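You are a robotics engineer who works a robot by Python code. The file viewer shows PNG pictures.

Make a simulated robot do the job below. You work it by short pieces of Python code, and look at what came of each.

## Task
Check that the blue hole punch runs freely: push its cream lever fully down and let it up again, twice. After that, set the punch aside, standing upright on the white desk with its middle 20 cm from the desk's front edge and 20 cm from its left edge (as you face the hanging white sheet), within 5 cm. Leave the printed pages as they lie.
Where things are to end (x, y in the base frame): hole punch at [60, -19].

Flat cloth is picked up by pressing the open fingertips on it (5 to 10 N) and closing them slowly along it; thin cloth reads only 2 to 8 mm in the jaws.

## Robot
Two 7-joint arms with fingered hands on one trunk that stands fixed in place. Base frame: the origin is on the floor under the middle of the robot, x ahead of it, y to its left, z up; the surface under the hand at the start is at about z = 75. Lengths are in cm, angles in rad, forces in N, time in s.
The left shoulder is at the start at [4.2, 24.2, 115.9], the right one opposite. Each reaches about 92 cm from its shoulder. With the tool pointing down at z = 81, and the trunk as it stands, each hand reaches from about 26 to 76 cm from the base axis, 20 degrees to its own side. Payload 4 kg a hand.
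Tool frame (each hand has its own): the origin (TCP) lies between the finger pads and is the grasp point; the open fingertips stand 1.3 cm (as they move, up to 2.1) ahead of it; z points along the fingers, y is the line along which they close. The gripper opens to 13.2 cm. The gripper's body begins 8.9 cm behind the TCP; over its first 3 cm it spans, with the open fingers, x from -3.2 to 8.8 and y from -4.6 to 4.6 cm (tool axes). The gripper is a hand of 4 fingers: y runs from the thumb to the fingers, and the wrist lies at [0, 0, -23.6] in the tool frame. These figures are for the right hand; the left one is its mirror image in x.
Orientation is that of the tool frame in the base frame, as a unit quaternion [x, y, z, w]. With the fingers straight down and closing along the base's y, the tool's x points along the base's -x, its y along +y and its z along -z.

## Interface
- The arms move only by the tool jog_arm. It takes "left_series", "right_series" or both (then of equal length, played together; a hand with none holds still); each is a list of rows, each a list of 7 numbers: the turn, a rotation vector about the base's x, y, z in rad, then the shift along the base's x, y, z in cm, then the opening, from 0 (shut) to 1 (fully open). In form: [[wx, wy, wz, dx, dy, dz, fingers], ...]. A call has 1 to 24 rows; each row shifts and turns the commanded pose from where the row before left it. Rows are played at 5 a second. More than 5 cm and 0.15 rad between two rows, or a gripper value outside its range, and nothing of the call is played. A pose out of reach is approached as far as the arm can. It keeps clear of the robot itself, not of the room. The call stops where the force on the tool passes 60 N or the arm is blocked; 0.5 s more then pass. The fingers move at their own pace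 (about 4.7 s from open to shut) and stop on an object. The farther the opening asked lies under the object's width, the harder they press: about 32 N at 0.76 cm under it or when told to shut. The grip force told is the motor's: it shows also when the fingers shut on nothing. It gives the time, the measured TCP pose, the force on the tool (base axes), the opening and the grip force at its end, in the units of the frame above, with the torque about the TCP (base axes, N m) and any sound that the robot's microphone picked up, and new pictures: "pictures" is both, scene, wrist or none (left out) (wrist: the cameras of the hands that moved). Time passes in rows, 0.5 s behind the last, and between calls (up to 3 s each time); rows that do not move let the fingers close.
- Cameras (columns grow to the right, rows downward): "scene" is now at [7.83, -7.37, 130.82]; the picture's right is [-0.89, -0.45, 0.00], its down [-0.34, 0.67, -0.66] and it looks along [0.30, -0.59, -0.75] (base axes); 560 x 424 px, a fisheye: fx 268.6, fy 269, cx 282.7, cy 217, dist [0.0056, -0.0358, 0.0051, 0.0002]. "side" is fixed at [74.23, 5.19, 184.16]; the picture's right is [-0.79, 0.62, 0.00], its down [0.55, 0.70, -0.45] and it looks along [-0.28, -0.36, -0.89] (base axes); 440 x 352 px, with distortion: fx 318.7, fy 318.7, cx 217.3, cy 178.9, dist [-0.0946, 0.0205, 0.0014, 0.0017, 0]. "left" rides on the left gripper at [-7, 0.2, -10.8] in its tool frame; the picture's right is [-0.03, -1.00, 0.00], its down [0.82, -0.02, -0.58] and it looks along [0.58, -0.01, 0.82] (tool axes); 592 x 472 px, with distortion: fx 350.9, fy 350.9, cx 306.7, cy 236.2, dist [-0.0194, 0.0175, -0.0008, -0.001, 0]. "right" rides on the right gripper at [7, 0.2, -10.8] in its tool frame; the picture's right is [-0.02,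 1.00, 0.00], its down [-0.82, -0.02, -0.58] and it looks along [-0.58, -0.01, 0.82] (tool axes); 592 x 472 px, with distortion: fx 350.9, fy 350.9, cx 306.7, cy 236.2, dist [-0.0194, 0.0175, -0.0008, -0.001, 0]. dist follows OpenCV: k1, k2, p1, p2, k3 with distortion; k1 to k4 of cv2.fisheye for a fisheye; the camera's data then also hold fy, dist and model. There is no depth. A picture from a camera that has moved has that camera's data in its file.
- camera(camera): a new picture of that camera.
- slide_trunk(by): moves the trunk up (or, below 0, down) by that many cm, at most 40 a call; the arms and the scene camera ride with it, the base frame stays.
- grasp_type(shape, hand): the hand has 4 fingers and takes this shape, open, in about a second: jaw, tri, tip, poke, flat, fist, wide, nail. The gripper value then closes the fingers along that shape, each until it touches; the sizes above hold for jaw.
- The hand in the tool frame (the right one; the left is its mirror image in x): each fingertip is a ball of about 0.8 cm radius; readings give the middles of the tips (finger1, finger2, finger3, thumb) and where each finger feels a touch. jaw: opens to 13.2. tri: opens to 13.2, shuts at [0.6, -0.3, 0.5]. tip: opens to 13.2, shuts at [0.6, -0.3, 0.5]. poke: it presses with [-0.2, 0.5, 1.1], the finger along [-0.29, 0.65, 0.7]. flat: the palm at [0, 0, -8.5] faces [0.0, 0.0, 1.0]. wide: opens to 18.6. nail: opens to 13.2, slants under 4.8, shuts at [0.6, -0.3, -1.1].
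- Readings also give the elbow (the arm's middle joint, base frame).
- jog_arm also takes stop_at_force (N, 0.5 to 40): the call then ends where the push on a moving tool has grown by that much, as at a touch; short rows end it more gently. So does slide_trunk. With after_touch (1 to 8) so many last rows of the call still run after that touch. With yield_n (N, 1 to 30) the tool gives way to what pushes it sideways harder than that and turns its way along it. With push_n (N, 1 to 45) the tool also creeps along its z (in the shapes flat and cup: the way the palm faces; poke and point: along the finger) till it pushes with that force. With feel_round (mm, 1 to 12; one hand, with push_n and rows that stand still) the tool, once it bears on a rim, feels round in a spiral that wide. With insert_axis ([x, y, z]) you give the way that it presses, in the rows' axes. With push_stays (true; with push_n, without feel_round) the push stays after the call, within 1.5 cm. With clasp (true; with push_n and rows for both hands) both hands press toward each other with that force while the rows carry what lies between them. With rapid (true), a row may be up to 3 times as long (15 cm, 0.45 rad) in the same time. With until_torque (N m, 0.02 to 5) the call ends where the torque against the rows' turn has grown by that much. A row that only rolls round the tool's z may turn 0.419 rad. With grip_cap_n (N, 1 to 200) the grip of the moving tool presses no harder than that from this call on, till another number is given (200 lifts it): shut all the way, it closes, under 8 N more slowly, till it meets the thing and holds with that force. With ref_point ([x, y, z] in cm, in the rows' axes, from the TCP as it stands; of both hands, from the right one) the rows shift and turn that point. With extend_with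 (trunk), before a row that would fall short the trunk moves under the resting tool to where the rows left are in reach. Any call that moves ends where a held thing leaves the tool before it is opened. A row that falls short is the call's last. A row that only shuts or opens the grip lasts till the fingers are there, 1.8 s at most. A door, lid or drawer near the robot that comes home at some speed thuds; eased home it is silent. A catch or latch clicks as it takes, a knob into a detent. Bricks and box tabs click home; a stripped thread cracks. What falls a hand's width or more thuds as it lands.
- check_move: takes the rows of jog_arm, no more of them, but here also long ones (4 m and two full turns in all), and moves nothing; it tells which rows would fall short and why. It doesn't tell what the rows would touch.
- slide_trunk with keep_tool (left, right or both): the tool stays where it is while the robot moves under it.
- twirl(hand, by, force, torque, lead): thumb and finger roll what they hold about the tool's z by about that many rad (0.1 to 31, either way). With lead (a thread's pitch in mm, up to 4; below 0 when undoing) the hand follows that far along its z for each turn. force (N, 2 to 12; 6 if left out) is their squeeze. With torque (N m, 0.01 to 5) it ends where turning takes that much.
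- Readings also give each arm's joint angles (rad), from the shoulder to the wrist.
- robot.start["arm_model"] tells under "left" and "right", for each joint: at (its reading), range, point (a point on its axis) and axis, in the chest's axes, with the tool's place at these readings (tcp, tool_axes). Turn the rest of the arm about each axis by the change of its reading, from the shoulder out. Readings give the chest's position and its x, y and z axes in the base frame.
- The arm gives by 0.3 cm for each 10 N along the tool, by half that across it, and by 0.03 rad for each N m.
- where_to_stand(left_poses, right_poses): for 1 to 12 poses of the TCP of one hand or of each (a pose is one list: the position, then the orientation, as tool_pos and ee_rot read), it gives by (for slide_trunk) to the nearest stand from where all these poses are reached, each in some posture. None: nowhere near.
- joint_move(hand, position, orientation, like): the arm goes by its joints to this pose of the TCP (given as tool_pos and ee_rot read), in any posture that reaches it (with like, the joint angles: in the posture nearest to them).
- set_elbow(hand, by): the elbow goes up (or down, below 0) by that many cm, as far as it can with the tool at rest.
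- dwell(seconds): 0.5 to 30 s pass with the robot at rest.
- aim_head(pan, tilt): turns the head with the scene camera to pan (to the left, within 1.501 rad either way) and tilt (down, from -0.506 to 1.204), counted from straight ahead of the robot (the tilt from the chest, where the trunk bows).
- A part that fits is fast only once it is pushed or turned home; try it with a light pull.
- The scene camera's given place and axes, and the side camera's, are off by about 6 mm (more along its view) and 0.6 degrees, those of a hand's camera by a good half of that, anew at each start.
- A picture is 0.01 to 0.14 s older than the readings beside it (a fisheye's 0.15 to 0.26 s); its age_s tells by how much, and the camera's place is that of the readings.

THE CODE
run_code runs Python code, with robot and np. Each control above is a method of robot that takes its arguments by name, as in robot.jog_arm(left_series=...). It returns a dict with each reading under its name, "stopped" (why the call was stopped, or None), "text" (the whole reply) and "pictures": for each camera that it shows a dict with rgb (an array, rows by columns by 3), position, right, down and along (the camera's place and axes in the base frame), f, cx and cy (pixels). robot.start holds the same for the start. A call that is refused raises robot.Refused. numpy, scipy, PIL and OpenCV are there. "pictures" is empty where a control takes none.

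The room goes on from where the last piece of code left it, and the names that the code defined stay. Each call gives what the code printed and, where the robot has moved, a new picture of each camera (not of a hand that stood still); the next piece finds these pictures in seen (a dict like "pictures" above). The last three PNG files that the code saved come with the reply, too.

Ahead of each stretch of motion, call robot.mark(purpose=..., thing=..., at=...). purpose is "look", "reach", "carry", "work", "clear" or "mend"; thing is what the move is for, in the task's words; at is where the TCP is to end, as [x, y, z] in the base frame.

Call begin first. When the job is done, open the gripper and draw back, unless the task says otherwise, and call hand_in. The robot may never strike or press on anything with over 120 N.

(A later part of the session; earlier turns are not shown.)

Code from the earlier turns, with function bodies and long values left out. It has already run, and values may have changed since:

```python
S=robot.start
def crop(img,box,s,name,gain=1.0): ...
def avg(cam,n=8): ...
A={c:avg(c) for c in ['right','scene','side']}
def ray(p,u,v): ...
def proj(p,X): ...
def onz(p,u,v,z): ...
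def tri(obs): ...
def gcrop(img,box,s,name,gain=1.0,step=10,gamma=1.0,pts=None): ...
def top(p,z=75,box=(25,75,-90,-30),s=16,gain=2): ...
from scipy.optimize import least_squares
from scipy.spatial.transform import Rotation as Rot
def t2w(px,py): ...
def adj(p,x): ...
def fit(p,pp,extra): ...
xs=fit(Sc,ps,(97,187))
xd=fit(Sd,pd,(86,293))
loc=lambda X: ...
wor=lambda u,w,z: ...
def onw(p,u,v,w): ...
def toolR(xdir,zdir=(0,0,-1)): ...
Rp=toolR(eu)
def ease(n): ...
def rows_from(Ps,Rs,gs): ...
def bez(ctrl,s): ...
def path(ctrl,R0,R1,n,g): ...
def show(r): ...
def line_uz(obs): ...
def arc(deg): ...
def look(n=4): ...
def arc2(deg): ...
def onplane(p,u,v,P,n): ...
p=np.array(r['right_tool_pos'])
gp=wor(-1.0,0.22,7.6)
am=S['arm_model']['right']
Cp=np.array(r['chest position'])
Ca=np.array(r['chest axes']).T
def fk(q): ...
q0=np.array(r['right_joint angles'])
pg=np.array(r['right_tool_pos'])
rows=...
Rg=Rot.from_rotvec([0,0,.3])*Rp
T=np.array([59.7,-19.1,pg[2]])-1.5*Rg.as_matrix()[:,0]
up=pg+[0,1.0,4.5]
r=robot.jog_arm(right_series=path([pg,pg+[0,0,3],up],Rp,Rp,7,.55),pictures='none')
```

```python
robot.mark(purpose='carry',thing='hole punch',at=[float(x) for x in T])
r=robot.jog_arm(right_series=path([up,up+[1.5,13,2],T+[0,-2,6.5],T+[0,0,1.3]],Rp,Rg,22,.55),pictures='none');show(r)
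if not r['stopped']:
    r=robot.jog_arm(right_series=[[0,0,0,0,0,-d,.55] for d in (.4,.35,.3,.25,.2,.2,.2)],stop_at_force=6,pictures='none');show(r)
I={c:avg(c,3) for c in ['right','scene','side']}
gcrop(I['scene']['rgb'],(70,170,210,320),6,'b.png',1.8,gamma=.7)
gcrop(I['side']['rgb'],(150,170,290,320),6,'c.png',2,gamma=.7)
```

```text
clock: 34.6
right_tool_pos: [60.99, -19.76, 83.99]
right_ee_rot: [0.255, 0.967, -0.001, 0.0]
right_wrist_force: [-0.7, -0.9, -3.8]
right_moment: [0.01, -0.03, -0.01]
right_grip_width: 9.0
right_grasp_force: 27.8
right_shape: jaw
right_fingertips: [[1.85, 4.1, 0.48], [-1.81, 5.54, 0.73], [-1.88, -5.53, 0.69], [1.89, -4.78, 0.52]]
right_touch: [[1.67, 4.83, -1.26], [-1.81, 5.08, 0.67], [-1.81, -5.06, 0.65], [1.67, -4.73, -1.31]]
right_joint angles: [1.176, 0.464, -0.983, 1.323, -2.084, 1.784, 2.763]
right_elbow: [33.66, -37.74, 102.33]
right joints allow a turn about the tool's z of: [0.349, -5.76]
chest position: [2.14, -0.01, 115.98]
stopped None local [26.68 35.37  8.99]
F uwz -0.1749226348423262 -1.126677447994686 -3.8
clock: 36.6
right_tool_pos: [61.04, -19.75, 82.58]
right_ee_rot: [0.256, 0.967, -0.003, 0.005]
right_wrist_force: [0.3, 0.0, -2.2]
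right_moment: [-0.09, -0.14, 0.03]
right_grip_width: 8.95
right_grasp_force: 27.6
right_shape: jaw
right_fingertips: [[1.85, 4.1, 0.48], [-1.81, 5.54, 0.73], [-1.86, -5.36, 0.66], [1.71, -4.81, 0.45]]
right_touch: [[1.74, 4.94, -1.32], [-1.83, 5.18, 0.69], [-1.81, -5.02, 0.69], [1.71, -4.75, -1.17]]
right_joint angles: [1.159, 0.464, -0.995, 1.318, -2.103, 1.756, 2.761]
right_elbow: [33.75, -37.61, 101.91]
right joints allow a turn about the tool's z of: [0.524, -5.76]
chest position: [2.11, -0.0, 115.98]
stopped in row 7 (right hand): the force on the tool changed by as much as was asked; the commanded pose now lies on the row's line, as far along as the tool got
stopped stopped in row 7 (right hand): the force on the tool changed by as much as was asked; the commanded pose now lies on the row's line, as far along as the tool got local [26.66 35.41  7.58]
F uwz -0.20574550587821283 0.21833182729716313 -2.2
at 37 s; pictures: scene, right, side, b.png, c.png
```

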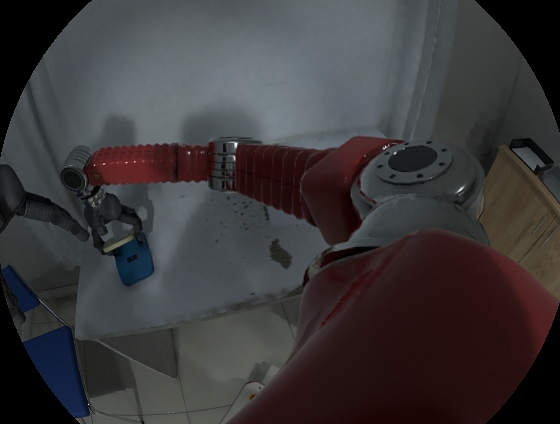

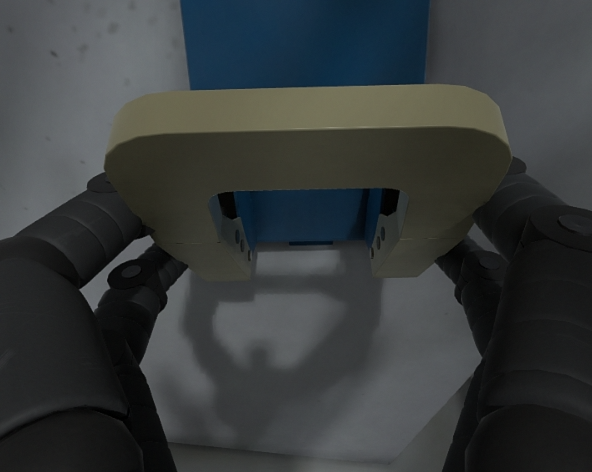

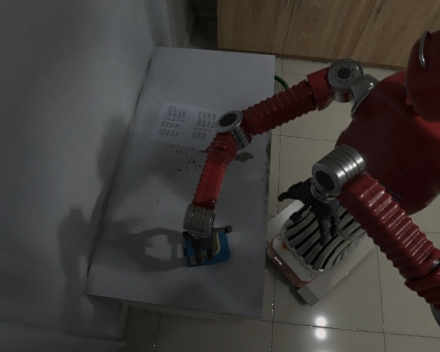

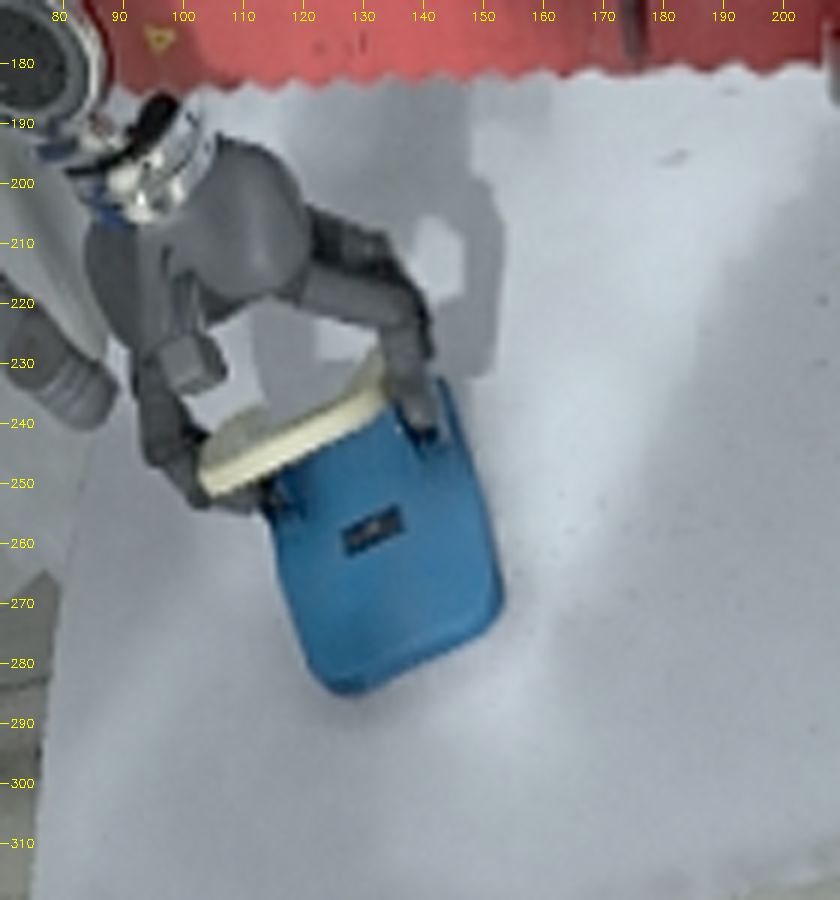

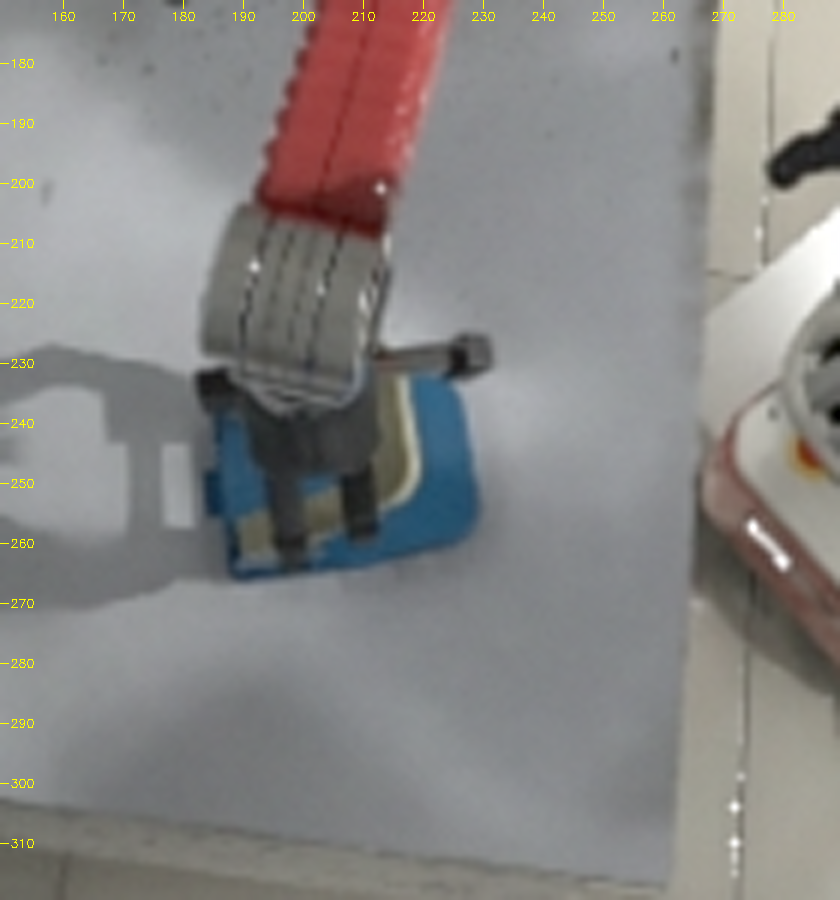

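```python
p=np.array(r['right_tool_pos']);end=p+[-2,-9,15]
robot.mark(purpose='clear',thing='hole punch',at=[float(x) for x in end])
r=robot.jog_arm(right_series=[[0,0,0,0,0,0,1.0]],pictures='none');show(r)
rows=path([p,p+[0,0,11],p+[0,0,14],end],Rg,Rg,13,1.0)
ck=robot.check_move(right_series=rows)['text'];print(ck)
if r['right_grip_width']>12.3 and 'every row' in ck:
    r=robot.jog_arm(right_series=rows,pictures='none');show(r)
J={c:avg(c,4) for c in ['right','scene','side']}
gcrop(J['scene']['rgb'],(70,170,210,320),6,'b.png',1.8,gamma=.7)
gcrop(J['side']['rgb'],(150,170,290,320),6,'c.png',2,gamma=.7)
```

```text
clock: 38.3
right_tool_pos: [61.08, -19.75, 82.65]
right_ee_rot: [0.256, 0.967, -0.002, -0.001]
right_wrist_force: [-0.2, -0.1, 0.4]
right_mean force: [-0.08, 0.05, -0.53]
right_moment: [0.0, 0.02, 0.02]
right_grip_width: 13.17
right_grasp_force: 0.0
right_shape: jaw
right_fingertips: [[1.79, 7.41, 0.48], [-1.83, 7.42, 0.51], [-1.77, -7.4, 0.52], [1.84, -7.44, 0.54]]
right_joint angles: [1.162, 0.459, -0.993, 1.304, -2.094, 1.761, 2.756]
right_elbow: [33.89, -37.83, 101.87]
right joints allow a turn about the tool's z of: [0.524, -5.76]
chest position: [2.11, -0.0, 115.98]
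stopped None local [26.63 35.44  7.65]
F uwz 0.06438639481975418 -0.21413638682417974 0.4
every row is in reach
right fingertips at the last pose, as now bent (base frame): [[61.1, -21.5, 97.0], [64.3, -23.2, 97.0], [56.9, -36.1, 97.1], [53.8, -34.3, 97.1]]
clock: 41.3
right_tool_pos: [58.93, -28.84, 97.51]
right_ee_rot: [0.255, 0.967, -0.002, -0.001]
right_wrist_force: [-0.5, 0.5, 0.3]
right_moment: [0.02, -0.01, -0.03]
right_grip_width: 13.17
right_grasp_force: 0.1
right_shape: jaw
right_fingertips: [[1.79, 7.41, 0.48], [-1.83, 7.42, 0.51], [-1.77, -7.4, 0.52], [1.84, -7.44, 0.54]]
right_joint angles: [1.529, 0.737, -1.215, 1.438, -1.705, 1.831, 2.756]
right_elbow: [32.36, -45.68, 113.6]
right joints allow a turn about the tool's z of: [0.175, -5.76]
chest position: [2.1, -0.01, 116.0]
stopped None local [21.49 27.64 22.51]
F uwz 0.7067955552922933 -0.02097720236491718 0.3
at 41 s; pictures: scene, right, side, b.png, c.png
```

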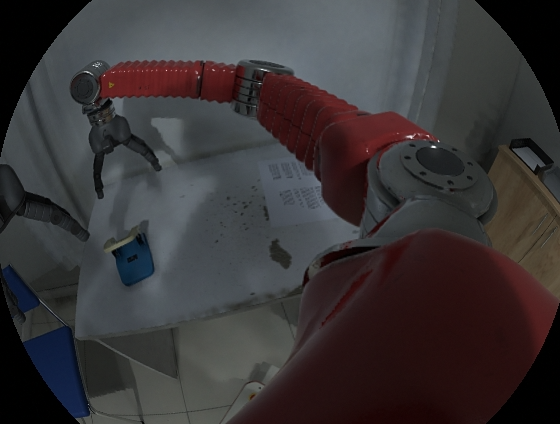

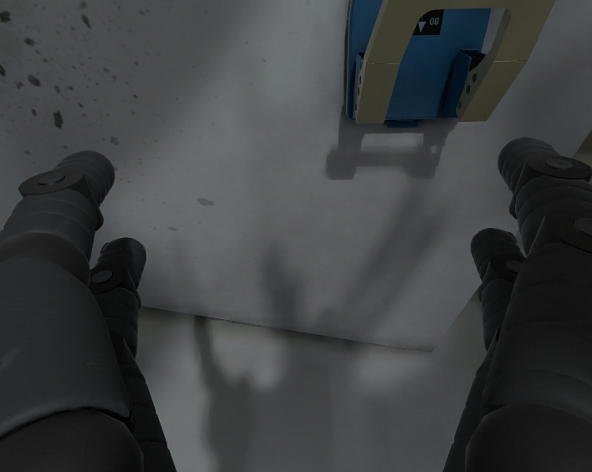

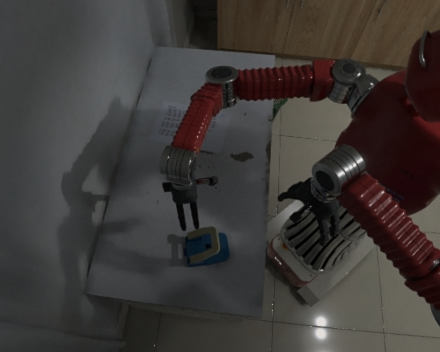

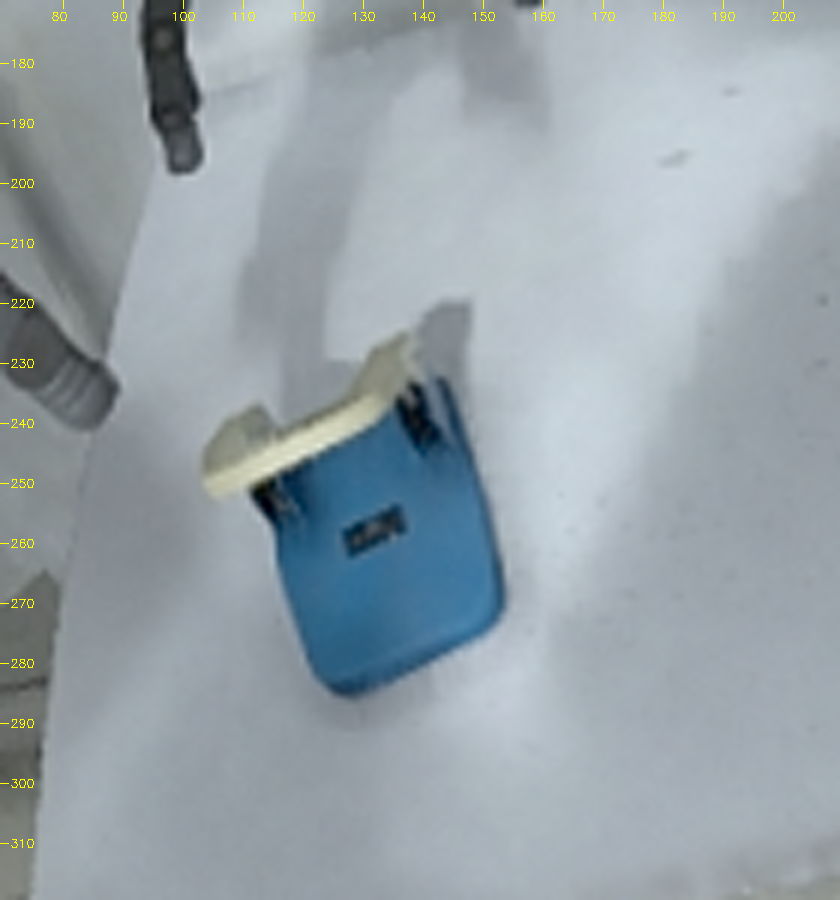

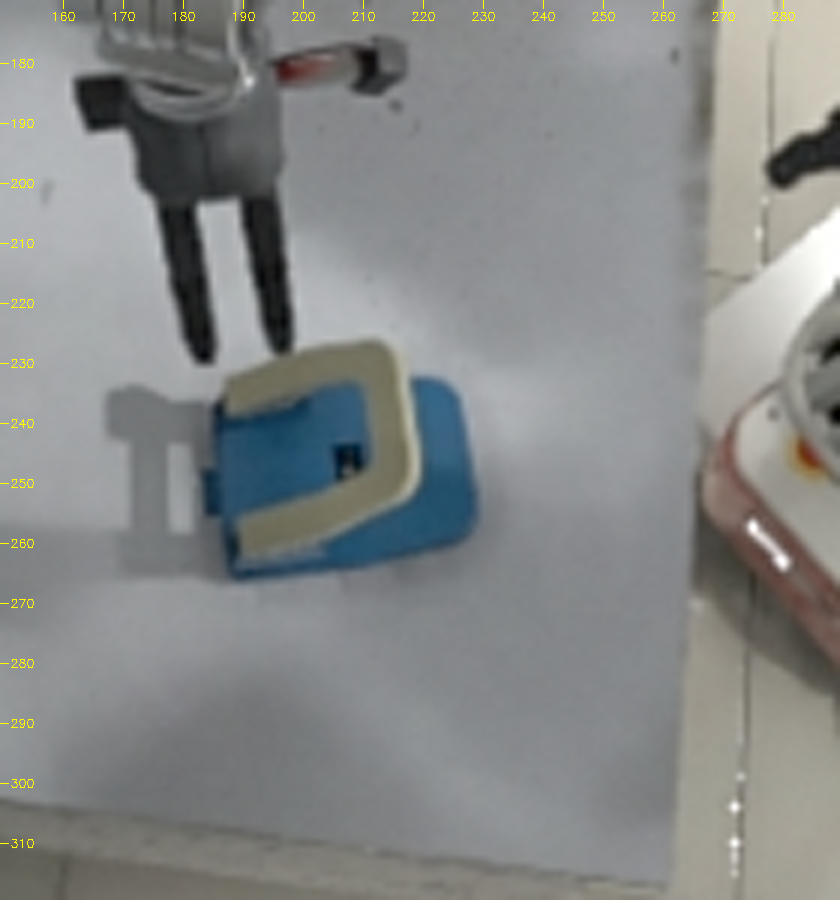

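```python
Sj=adj(J['side'],xd)
m=onz(Sj,207,248,76.6);print('middle',m,onz(adj(J['scene'],xs),131.8,258,76.6))
c0=onz(Sj,261,317,75);cf=onz(Sj,266.5,190,75);cl=onz(Sj,150,302.5,75)
for n,e in (('front',cf),('left',cl)):
    d=(e-c0)[:2];d/=np.linalg.norm(d);v=(m-c0)[:2];print(n,abs(d[0]*v[1]-d[1]*v[0]))
gcrop(np.hstack([A['side']['rgb'][90:165,145:240],J['side']['rgb'][90:165,145:240]]),(0,0,190,75),6,'a.png',1.8)
```

```text
middle [ 59.54 -19.02  76.6 ] [ 59.18 -18.85  76.6 ]
front 19.632804120423227
left 19.848066151252837
at 41 s; pictures: a.png
```

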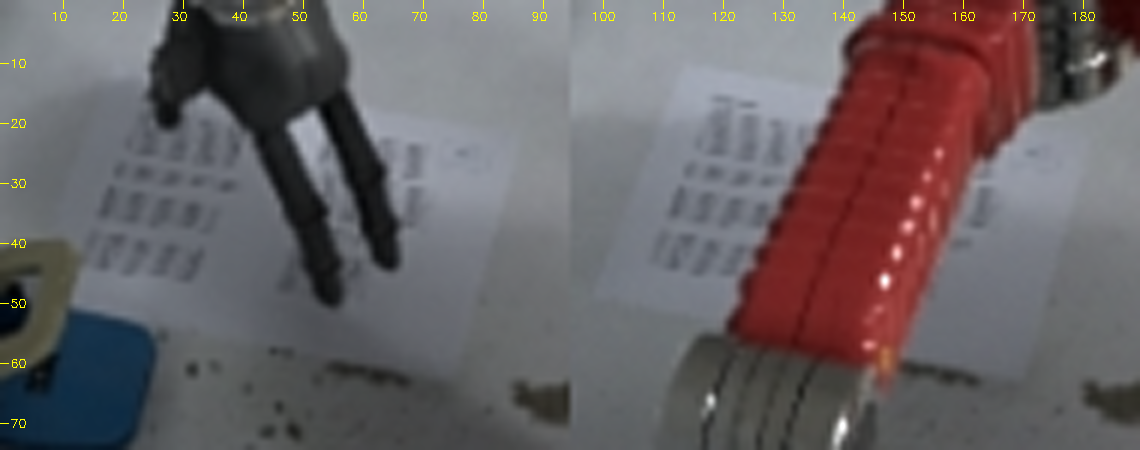

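Request:
hand_in()

```text
Handed in.
```

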